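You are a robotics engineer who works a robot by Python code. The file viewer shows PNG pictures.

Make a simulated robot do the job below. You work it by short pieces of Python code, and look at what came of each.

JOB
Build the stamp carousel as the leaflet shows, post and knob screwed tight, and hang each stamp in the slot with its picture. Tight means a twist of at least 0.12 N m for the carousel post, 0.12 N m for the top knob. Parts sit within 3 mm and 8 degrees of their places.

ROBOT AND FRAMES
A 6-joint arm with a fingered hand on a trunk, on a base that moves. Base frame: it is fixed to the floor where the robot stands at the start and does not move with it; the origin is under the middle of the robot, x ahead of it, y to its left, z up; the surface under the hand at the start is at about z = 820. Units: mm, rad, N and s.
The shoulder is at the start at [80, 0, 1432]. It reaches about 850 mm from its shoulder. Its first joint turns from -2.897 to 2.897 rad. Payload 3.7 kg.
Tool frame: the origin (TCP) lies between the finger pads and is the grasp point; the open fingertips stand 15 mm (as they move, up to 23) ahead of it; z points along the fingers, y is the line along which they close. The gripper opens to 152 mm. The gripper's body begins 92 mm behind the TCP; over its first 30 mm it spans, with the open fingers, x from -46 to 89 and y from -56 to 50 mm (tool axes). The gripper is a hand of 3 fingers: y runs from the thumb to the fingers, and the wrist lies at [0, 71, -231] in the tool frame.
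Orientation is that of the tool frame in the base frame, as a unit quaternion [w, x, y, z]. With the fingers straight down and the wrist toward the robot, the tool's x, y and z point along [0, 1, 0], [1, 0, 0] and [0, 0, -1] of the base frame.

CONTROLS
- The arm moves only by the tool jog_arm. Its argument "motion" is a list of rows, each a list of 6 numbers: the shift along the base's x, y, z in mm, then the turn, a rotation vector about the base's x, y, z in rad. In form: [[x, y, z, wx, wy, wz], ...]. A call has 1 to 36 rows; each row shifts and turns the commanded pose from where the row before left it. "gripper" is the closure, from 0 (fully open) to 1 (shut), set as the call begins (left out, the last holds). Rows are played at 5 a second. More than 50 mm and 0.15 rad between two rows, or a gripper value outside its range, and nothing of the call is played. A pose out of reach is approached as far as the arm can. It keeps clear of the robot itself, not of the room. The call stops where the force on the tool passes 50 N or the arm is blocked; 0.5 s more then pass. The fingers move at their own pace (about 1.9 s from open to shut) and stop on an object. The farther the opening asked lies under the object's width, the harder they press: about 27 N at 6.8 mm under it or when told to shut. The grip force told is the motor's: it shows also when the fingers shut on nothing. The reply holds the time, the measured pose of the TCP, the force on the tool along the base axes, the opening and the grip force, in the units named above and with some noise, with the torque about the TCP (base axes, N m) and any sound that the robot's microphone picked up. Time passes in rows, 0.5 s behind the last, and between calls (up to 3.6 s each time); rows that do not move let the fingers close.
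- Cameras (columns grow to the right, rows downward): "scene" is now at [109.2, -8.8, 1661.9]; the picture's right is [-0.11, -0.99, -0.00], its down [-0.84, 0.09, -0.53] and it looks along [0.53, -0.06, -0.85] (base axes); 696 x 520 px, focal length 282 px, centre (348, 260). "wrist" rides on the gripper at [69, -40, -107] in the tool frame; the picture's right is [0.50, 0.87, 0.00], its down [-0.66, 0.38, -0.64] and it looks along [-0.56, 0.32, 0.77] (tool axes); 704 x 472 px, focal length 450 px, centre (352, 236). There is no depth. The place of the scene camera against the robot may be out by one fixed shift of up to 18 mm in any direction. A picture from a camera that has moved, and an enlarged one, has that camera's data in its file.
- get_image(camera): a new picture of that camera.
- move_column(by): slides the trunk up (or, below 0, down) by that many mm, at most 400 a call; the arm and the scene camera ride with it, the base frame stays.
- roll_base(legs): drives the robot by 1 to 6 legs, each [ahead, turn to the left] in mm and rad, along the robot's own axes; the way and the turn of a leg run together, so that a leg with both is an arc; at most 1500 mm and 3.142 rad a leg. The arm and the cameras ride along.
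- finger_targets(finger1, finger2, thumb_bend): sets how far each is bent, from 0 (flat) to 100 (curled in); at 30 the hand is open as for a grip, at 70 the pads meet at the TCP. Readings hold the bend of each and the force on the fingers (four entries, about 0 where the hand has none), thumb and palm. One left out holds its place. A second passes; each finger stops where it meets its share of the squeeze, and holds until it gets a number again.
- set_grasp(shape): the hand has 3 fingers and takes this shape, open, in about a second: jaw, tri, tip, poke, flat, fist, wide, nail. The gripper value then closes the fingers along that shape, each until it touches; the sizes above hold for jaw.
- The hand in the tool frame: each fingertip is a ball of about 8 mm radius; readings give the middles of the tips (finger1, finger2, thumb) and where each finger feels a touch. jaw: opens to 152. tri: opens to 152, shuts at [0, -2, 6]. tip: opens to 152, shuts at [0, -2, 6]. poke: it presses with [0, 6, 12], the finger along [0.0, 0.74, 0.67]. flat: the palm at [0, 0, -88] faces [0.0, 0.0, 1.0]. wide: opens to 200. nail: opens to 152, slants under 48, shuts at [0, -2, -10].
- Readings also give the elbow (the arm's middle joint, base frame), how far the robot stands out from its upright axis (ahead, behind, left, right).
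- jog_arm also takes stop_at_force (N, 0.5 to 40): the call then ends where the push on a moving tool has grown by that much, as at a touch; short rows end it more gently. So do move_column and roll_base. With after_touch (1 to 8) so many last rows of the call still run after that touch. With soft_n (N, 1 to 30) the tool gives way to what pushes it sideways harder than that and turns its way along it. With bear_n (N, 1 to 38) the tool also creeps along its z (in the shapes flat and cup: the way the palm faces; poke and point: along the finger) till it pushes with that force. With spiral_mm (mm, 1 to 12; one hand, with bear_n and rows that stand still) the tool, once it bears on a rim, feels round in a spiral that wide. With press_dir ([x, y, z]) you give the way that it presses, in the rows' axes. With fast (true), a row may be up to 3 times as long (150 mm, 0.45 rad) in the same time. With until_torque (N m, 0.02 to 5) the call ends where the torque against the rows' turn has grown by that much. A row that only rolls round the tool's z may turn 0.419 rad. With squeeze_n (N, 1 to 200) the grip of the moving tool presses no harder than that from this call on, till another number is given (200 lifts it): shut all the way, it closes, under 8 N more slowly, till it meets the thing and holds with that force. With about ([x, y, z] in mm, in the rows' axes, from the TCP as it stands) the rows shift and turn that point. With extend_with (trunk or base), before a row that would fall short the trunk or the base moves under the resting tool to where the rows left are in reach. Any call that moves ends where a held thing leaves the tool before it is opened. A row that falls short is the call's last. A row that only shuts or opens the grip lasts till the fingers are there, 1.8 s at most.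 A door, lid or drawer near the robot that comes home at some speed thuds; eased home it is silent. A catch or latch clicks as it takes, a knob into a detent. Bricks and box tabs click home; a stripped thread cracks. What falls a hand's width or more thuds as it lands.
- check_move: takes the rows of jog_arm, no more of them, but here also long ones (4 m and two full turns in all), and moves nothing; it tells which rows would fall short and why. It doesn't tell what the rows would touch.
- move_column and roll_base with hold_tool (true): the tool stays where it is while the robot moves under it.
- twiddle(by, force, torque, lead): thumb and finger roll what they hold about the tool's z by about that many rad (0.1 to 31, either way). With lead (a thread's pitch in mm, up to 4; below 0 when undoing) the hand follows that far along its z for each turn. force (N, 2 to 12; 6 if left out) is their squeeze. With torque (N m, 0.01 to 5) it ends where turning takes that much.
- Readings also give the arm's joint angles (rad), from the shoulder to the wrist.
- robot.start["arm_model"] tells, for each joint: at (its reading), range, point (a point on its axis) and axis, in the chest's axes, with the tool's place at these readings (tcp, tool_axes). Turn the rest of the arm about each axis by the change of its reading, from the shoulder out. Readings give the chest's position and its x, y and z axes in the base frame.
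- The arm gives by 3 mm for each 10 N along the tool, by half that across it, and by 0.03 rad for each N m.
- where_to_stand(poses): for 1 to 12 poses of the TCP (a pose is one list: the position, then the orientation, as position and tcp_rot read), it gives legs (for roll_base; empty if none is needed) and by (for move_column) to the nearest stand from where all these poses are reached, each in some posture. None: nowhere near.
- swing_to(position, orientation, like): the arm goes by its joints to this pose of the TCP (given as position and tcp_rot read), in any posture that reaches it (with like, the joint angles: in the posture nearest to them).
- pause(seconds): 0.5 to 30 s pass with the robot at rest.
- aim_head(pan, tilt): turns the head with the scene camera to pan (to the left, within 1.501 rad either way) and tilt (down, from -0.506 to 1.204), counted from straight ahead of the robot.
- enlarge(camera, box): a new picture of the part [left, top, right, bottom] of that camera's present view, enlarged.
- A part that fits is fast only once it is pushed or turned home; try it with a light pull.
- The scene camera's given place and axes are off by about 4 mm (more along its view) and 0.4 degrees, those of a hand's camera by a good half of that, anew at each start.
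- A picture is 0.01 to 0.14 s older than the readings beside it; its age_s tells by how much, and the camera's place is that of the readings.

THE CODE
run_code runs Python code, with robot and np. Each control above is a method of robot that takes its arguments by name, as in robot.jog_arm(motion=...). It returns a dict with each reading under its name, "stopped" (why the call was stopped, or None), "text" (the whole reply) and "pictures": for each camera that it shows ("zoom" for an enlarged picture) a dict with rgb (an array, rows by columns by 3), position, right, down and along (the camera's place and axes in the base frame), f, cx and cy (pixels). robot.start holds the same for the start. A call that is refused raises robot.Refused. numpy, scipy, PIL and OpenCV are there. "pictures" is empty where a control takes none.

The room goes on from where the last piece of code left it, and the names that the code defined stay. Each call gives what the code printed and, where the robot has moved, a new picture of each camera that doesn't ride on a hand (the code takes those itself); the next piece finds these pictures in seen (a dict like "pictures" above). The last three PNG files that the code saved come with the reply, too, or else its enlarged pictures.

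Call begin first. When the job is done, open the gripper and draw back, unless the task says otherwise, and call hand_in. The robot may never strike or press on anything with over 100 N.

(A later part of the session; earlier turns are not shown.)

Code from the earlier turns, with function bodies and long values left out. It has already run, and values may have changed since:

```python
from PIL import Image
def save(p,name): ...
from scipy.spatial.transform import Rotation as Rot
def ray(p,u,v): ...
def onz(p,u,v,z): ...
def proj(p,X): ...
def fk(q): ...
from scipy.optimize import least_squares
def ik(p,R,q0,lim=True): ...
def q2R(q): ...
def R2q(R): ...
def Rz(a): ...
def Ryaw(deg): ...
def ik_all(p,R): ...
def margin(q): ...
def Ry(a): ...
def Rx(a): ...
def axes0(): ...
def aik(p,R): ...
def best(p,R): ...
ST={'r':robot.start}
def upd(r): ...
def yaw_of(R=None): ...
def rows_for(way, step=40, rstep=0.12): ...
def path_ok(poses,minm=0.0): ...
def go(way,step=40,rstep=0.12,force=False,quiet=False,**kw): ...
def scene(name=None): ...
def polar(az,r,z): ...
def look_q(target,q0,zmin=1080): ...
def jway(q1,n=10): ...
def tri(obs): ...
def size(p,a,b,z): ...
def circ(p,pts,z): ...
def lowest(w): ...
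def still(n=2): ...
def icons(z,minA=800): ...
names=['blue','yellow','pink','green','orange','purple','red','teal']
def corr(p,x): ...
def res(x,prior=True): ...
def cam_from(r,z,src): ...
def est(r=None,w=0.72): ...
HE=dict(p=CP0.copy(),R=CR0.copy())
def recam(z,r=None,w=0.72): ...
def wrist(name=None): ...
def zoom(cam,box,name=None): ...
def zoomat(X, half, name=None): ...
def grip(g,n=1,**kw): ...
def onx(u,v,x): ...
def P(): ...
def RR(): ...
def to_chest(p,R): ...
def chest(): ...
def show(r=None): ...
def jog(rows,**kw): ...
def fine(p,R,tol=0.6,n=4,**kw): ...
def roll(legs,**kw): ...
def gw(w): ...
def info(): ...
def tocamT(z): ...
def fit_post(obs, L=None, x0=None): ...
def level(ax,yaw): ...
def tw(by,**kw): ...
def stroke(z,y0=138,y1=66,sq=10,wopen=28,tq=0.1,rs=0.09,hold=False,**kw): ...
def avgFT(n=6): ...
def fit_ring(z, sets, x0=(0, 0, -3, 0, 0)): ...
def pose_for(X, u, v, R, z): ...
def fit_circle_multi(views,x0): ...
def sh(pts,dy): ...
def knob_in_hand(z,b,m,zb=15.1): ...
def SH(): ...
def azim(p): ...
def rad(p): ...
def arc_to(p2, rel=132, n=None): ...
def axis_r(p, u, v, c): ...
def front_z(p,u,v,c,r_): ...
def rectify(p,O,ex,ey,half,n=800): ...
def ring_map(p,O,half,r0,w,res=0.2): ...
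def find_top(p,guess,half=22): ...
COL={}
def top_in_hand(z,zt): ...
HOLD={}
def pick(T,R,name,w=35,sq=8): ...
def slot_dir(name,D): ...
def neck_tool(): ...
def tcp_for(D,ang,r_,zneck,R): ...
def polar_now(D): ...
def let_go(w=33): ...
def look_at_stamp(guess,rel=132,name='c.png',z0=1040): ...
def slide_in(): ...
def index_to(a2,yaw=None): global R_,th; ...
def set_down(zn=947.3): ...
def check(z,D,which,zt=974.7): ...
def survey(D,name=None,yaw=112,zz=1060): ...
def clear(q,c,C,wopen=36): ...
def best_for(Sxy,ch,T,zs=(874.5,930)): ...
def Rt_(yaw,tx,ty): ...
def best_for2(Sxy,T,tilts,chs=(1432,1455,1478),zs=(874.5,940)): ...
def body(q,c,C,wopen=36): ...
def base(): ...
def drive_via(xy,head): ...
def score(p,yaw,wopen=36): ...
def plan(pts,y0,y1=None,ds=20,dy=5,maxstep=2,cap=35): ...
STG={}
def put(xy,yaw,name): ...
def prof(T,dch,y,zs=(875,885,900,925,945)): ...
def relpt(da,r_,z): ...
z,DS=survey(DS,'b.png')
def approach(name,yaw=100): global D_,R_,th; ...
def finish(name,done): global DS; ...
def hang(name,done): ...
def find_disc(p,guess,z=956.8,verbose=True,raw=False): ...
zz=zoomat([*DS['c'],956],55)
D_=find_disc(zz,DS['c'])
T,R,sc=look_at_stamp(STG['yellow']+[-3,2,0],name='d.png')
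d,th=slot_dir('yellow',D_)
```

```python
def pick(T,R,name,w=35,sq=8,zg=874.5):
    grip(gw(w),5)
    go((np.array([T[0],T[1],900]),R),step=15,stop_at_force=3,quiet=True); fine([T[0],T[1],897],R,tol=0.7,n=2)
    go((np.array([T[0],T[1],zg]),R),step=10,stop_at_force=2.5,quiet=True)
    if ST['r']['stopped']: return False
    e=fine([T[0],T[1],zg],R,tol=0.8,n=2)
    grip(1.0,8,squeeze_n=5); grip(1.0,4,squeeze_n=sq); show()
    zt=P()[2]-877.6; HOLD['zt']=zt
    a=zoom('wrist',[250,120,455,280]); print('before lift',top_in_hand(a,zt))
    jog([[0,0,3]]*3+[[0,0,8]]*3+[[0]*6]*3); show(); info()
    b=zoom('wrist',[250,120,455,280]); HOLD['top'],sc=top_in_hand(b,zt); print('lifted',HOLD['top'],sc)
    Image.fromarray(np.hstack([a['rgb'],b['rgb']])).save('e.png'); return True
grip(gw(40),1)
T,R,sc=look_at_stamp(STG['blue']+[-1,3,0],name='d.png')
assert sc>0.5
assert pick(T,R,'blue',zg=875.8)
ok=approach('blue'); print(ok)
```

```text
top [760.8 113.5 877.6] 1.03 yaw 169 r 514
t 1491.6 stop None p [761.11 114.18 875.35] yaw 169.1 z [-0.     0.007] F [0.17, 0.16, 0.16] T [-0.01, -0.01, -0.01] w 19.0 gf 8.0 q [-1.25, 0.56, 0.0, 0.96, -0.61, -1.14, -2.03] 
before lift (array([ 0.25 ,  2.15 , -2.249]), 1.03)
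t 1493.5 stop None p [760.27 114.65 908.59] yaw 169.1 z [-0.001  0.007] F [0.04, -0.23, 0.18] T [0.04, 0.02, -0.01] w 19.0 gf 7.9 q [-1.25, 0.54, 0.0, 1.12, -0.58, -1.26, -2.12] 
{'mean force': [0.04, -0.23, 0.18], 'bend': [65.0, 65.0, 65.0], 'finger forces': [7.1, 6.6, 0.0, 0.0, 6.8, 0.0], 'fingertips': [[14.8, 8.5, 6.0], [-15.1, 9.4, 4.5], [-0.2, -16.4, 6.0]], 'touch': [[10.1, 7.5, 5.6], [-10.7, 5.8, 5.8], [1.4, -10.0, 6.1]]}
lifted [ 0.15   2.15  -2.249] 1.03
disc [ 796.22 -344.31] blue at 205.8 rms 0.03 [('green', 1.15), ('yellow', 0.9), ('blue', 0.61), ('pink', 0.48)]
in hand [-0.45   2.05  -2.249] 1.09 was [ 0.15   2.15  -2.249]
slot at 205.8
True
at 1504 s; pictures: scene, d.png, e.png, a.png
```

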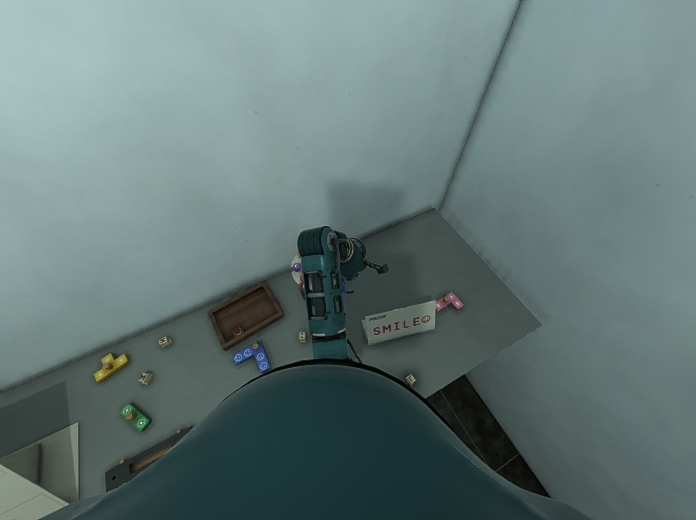

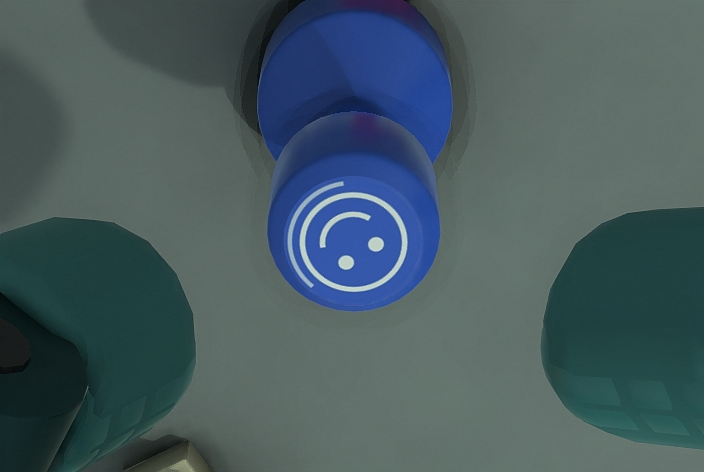

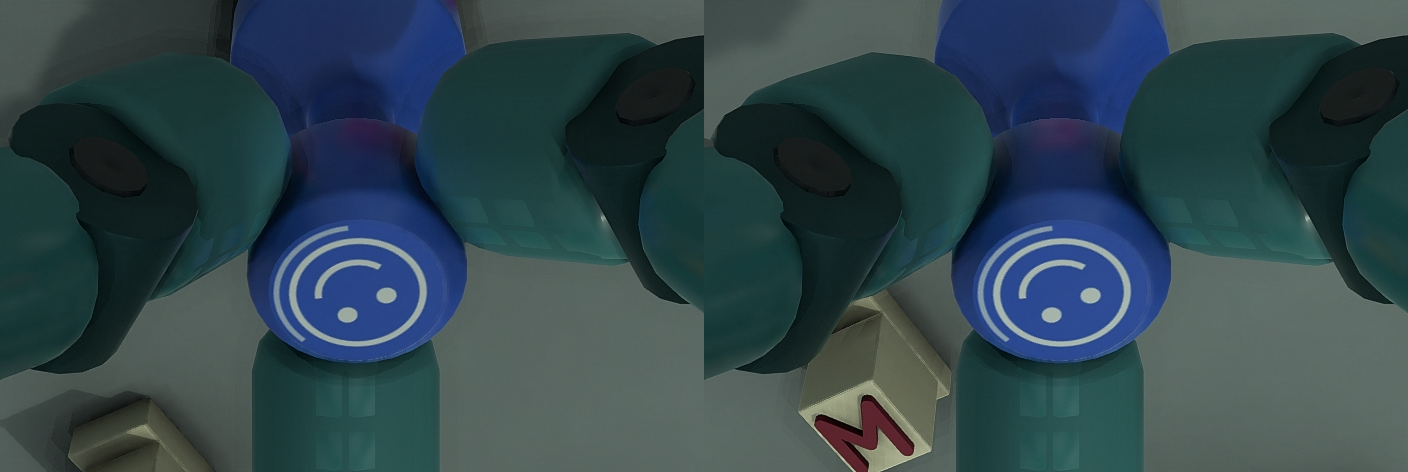

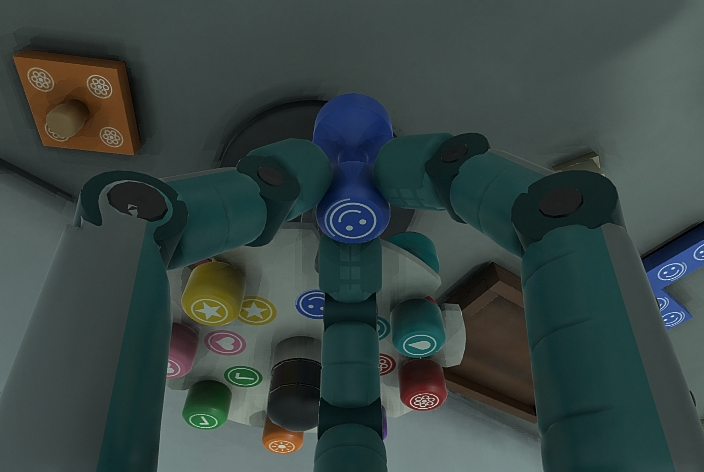

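```python
assert slide_in()
assert index_to(241)
set_down(948.3); zoom('wrist',[200,70,505,340],'b.png'); info()
```

```text
(86.99, 205.88, 954.32)
in (60.2, 204.19, 952.59)
indexed (59.74, 240.6, 951.4)
down (60.28, 241.41, 948.08)
t 1514.7 stop None p [ 767.23 -398.79  973.87] yaw 99.8 z [0.003 0.003] F [0.18, -0.31, 0.01] T [-0.03, 0.01, -0.01] w 18.9 gf 8.2 q [-0.17, 0.42, 0.0, 1.58, -0.6, -1.61, -2.2] 
{'mean force': [0.18, -0.31, 0.01], 'bend': [65.0, 65.0, 65.0], 'finger forces': [7.6, 7.6, 0.0, 0.1, 6.1, 0.0], 'fingertips': [[15.2, 8.6, 5.2], [-14.9, 9.0, 5.7], [-0.2, -16.4, 6.0]], 'touch': [[9.2, 7.7, 6.5], [-9.8, 6.3, 5.4], [0.6, -10.1, 6.2]]}
at 1515 s; pictures: scene, b.png
```

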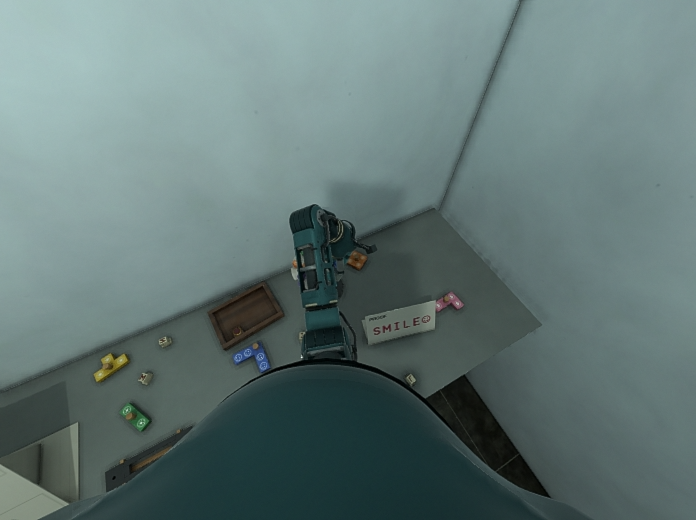

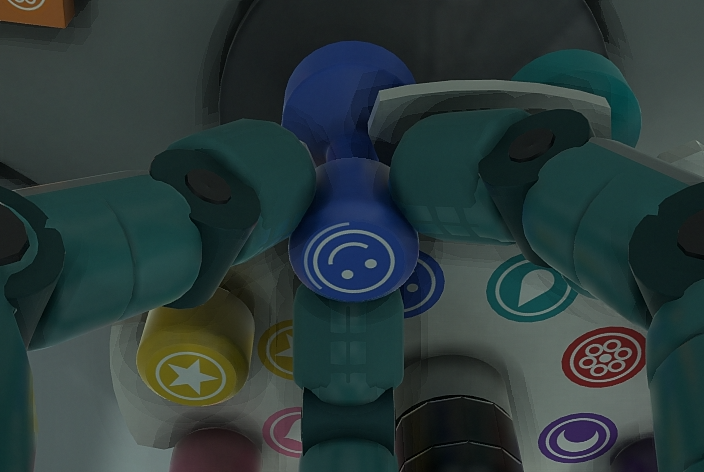

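```python
let_go(28)
z,DS=survey(D_,'a.png'); check(z,DS,names)
SV=[(z,DS)]
for yaw in (80,140):
    z,D=survey(DS,None,yaw=yaw,zz=1055); SV.append((z,D))
Image.fromarray(np.vstack([SV[1][0]['rgb'],SV[2][0]['rgb']])).save('b.png')
```

```text
{'mean force': [0.03, -0.01, -0.12], 'bend': [63.0, 63.0, 63.0], 'finger forces': [0.1, 0.0, 0.0, 0.0, 0.0, 0.1], 'fingertips': [[18.6, 11.0, 5.6], [-19.7, 10.4, 6.1], [0.0, -22.1, 7.3]]}
disc [ 796.02 -343.91] blue at 240.2 rms 0.14 [('teal', 1.24), ('green', 1.17), ('red', 1.16), ('purple', 1.03), ('yellow', 1.02), ('orange', 0.67), ('pink', 0.5)]
blue score 1.19 radial 60.9 side 0.5 slot dir 240
yellow score 1.08 radial 59.7 side -0.8 slot dir 285
pink score 0.51 radial 59.0 side -0.8 slot dir 330
green score 1.2 radial 58.7 side 0.8 slot dir 15
orange score 1.02 radial 59.8 side 0.8 slot dir 60
purple score 1.11 radial 58.9 side 1.2 slot dir 105
red score 1.29 radial 59.2 side 1.5 slot dir 150
teal score 1.31 radial 59.8 side -0.4 slot dir 195
Traceback (most recent call last):
  File "code127", line 6, in <module>
    z,D=survey(DS,None,yaw=yaw,zz=1055); SV.append((z,D))
        ~~~~~~^^^^^^^^^^^^^^^^^^^^^^^^^
  File "code95", line 9, in survey
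    R=Ryaw(yaw); p=pose_for([D['c'][0],D['c'][1],957],352,160,R,zz); go((p,R),quiet=True); upd(robot.pause(seconds=0.5))
                                                                     ~~^^^^^^^^^^^^^^^^^^
  File "code7", line 45, in go
    if not ok and not force: raise Exception('path '+str(info))
                             ^^^^^^^^^^^^^^^^^^^^^^^^^^^^^^^^^^
Exception: path ('limit', 4, array([ 759.296, -358.765, 1055.   ]), array([-0.274,  0.53 ,  0.   ,  1.714, -0.807, -2.046, -2.068]))
at 1525 s; pictures: scene, a.png
```

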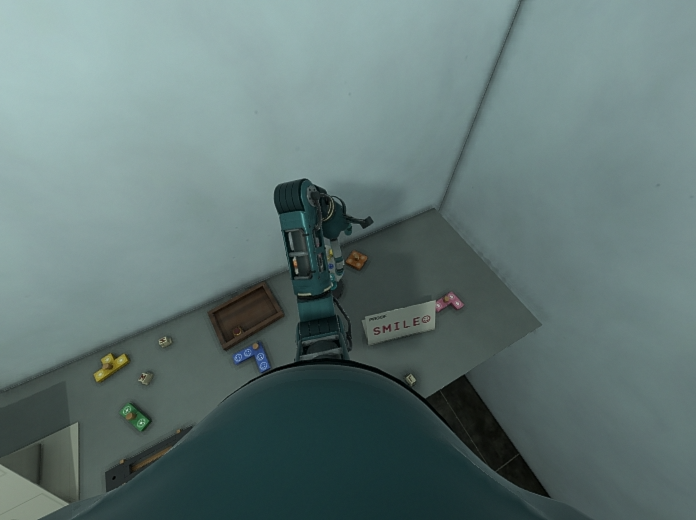

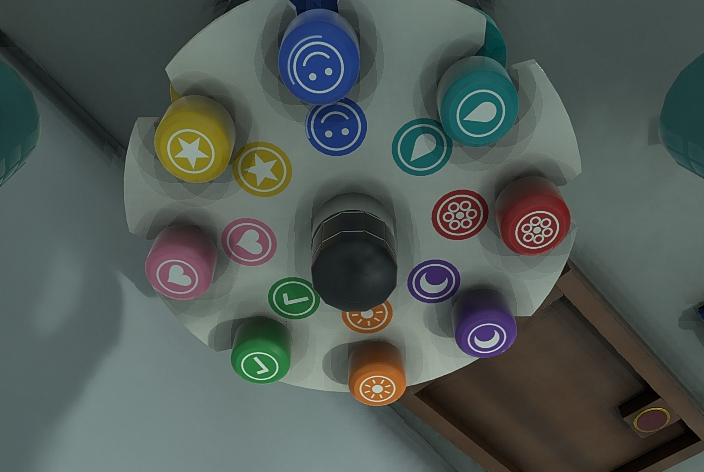

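```python
SV=[(z,DS)]
z2_,D=survey(DS,None,yaw=145,zz=1055); SV.append((z2_,D))
z3_,D=survey(DS,None,yaw=92,zz=1045); SV.append((z3_,D))
# a more vertical view: hand tilted so the camera looks straight down
C0=np.array([*DS['c'],960]); got=None
for yaw in (120,110,130):
  for t in (30,25,20):
    R0_=Ryaw(yaw); al=R0_@HE['R'][:,2]; ax=np.cross(al,[0,0,-1.]); ax/=np.linalg.norm(ax); R=Rot.from_rotvec(ax*np.radians(t)).as_matrix()@R0_
    p=pose_for(C0,352,190,R,1075); q,m=best(*to_chest(p,R))
    if m>0.05 and q[6]<0:
        c,C=chest(); b=body(q,c,C,125); low=min(x[0][2]-x[1] for x in b); wall=min(918-x[0][0]-x[1] for x in b)
        if low>1015 and wall>25 and got is None: got=(p,R); print(yaw,t,p.round(),m,low,wall)
if got:
    go((P()+[0,0,25],Ryaw(110)),quiet=True); go(got); upd(robot.pause(seconds=0.5)); z4=zoomat(C0,85,'a.png'); SV.append((z4,find_disc(z4,DS['c'])))
IC={}; TP={}
for k,nm in enumerate(names):
    oi=[]; ot=[]
    for zz,D in SV:
        for kk,X,Y,sc in D['pts']:
            if kk==k and sc>(0.4 if nm=='pink' else 0.85): oi.append((zz,*proj(zz,[X,Y,D['z']])))
        d,t=slot_dir(nm,D); T,sc=find_top(zz,np.r_[D['c'],974.7]+d*60.5,half=15)
        if sc>(0.35 if nm=='pink' else 0.7): ot.append((zz,*proj(zz,T)))
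    if len(oi)>=2: IC[k]=tri(oi)[0]
    TP[k]=tri(ot)
def fd(x): 
    R=Rot.from_rotvec([x[4],x[5],0]).as_matrix()@Rz(x[3]); return np.concatenate([x[:3]+R@[37.05*np.cos(k*np.pi/4),37.05*np.sin(k*np.pi/4),0]-X for k,X in IC.items()])
s=least_squares(fd,[*DS['c'],957,np.radians(DS['a']),0,0]); x=s.x; print('disc',x[:3],np.degrees(x[3:]),np.sqrt(np.mean(s.fun**2)),len(IC))
Rdsc=Rot.from_rotvec([x[4],x[5],0]).as_matrix()@Rz(x[3])
for k,nm in enumerate(names): print(nm,(Rz(-k*np.pi/4)@Rdsc.T@(TP[k][0]-x[:3])).round(1),TP[k][1])
```

```text
disc [ 796.24 -344.58] blue at 240.4 rms 0.07 [('teal', 1.24), ('green', 1.18), ('red', 1.17), ('blue', 1.13), ('yellow', 1.0), ('orange', 0.85), ('purple', 0.73), ('pink', 0.5)]
disc [ 795.96 -343.66] blue at 240.3 rms 0.10 [('red', 1.22), ('teal', 1.2), ('purple', 1.04), ('yellow', 1.03), ('orange', 0.84), ('green', 0.79), ('pink', 0.5)]
120 30 [ 796. -346. 1075.] 0.3128565205561413 1022.5270373144324 34.90209866937846
t 1533.0 stop None p [ 796.46 -347.08 1074.79] yaw 123.4 z [-0.248 -0.43 ] F [-0.8, -0.9, 0.6] T [-0.04, -0.01, 0.0] w 124.5 gf 0.1 q [-0.51, 0.58, 0.0, 1.49, -1.03, -1.7, -2.61] 
disc [ 796.22 -343.91] blue at 240.3 rms 0.06 [('teal', 1.24), ('red', 1.18), ('blue', 1.17), ('green', 1.14), ('orange', 1.06), ('yellow', 1.01), ('purple', 1.01), ('pink', 0.5)]
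disc [ 796.274 -343.764  955.984] [240.313   0.562  -0.115] 0.15236891449069392 7
blue [60.8  0.5 17.5] [0.32, 0.46, 0.3, 0.19]
yellow [59.8 -0.2 17.5] [0.33, 0.47, 0.32, 0.17]
pink [59.8 -0.  17.2] [0.29, 0.36, 0.32, 0.22]
green [59.9  1.2 16.7] [0.16, 0.31, 0.33, 0.17]
orange [61.1  0.7 16.5] [0.11, 0.27, 0.27, 0.12]
purple [60.   0.7 16.6] [0.12, 0.27, 0.2, 0.06]
red [59.8  0.8 17. ] [0.18, 0.34, 0.26, 0.08]
teal [59.8 -1.  17.3] [0.19, 0.43, 0.36, 0.13]
at 1534 s; pictures: scene, a.png
```

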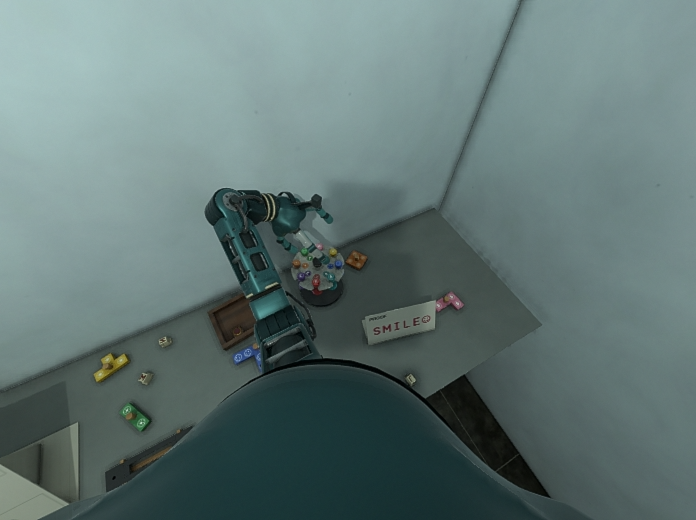

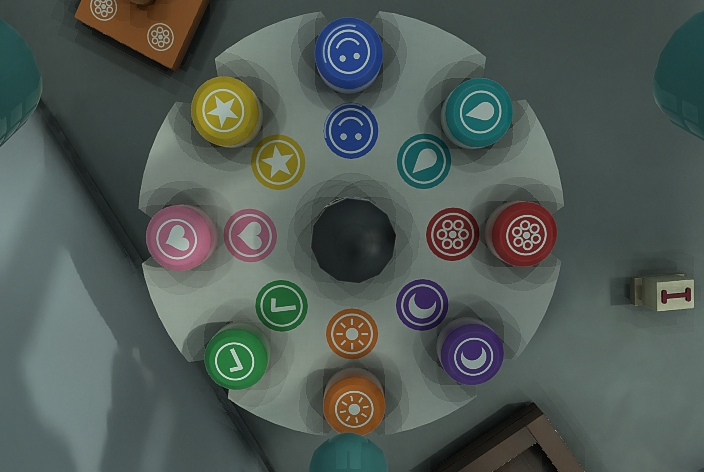

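```python
go((np.array([770,-360,1085]),Ryaw(112)))
roll([[-130,0]])
go((np.array([610,-400,985]),Ryaw(80)),stop_at_force=4); upd(robot.pause(seconds=0.5))
zoomat([796,-344,920],85,'a.png')
go((np.array([600,-400,1090]),Ryaw(95)))
roll([[-190,0]]); roll([[0,-base()[2]]])
grip(0.0,8,squeeze_n=200)
go(arc_to([480,-330,1100]),quiet=True)
pt,a=relpt(-72,470,1100); go(arc_to(pt))
upd(robot.aim_head(pan=-0.108,tilt=1.007))
z=zoom('scene',[170,180,400,340],'b.png'); z=zoom('scene',[340,165,570,325],'c.png')
```

```text
t 1535.1 stop None p [ 768.45 -359.15 1083.33] yaw 112.0 z [-0.005 -0.001] F [0.6, -0.5, 0.5] T [0.0, 0.0, 0.05] w 124.5 gf 0.1 q [-0.25, 0.51, 0.0, 1.88, -0.58, -1.88, -2.52] 
base [170.3, -101.1, -0.497] None [599.0, 268.0, 304.0, 304.0]
t 1542.8 stop None p [ 607.55 -398.82  986.75] yaw 80.0 z [-0.005  0.001] F [0.0, -0.3, 0.4] T [0.0, 0.01, -0.02] w 124.5 gf 0.1 q [-0.03, 0.44, 0.0, 1.59, -0.68, -1.75, -2.08] 
t 1544.5 stop None p [ 600.63 -398.98 1089.93] yaw 94.8 z [ 0.009 -0.003] F [0.4, 0.4, -0.1] T [0.0, -0.02, -0.01] w 124.5 gf 0.1 q [-0.0, 0.52, 0.0, 1.89, -0.61, -1.91, -2.5] 
base [-1.6, -10.5, -0.494] None [575.0, 268.0, 304.0, 304.0]
base [-0.5, -7.9, 0.017] None [576.0, 268.0, 304.0, 304.0]
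t 1556.4 stop None p [ 233.81 -449.98 1099.92] yaw 60.9 z [0.006 0.002] F [-1.1, 0.1, -0.1] T [-0.02, -0.01, -0.02] w 151.2 gf 0.0 q [1.13, 0.6, 0.0, 1.79, -0.58, -1.89, -2.5]
at 1557 s; pictures: scene, a.png, b.png, c.png
```

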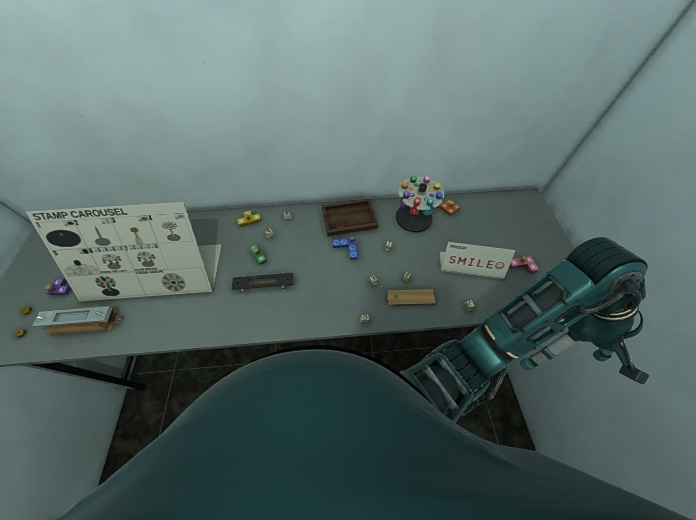

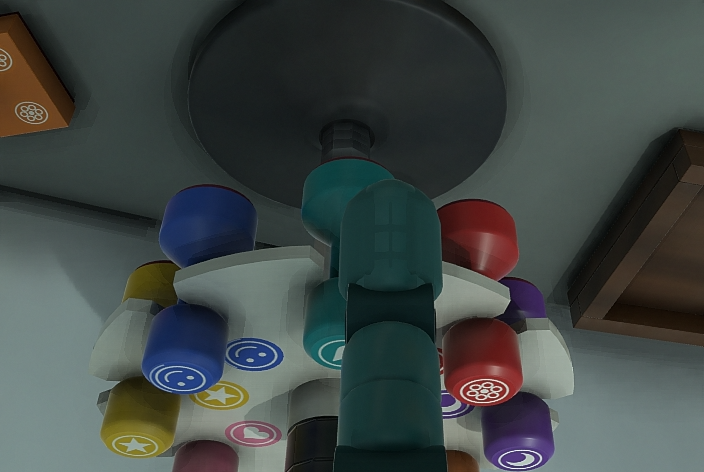

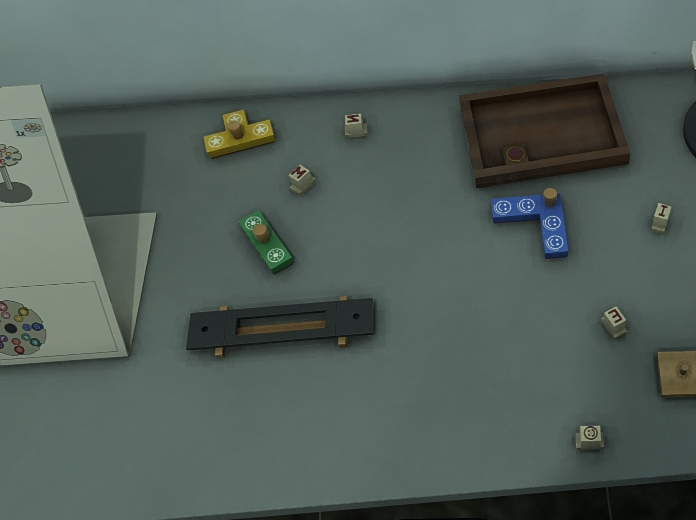

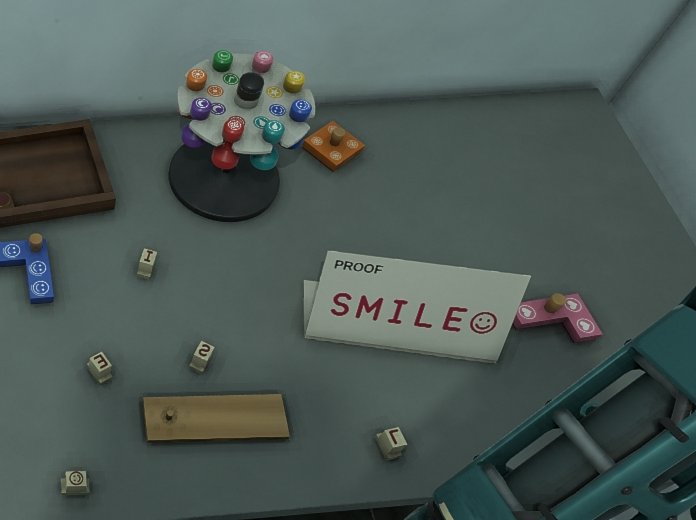

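Request:
hand_in()

```text
Handed in.
```

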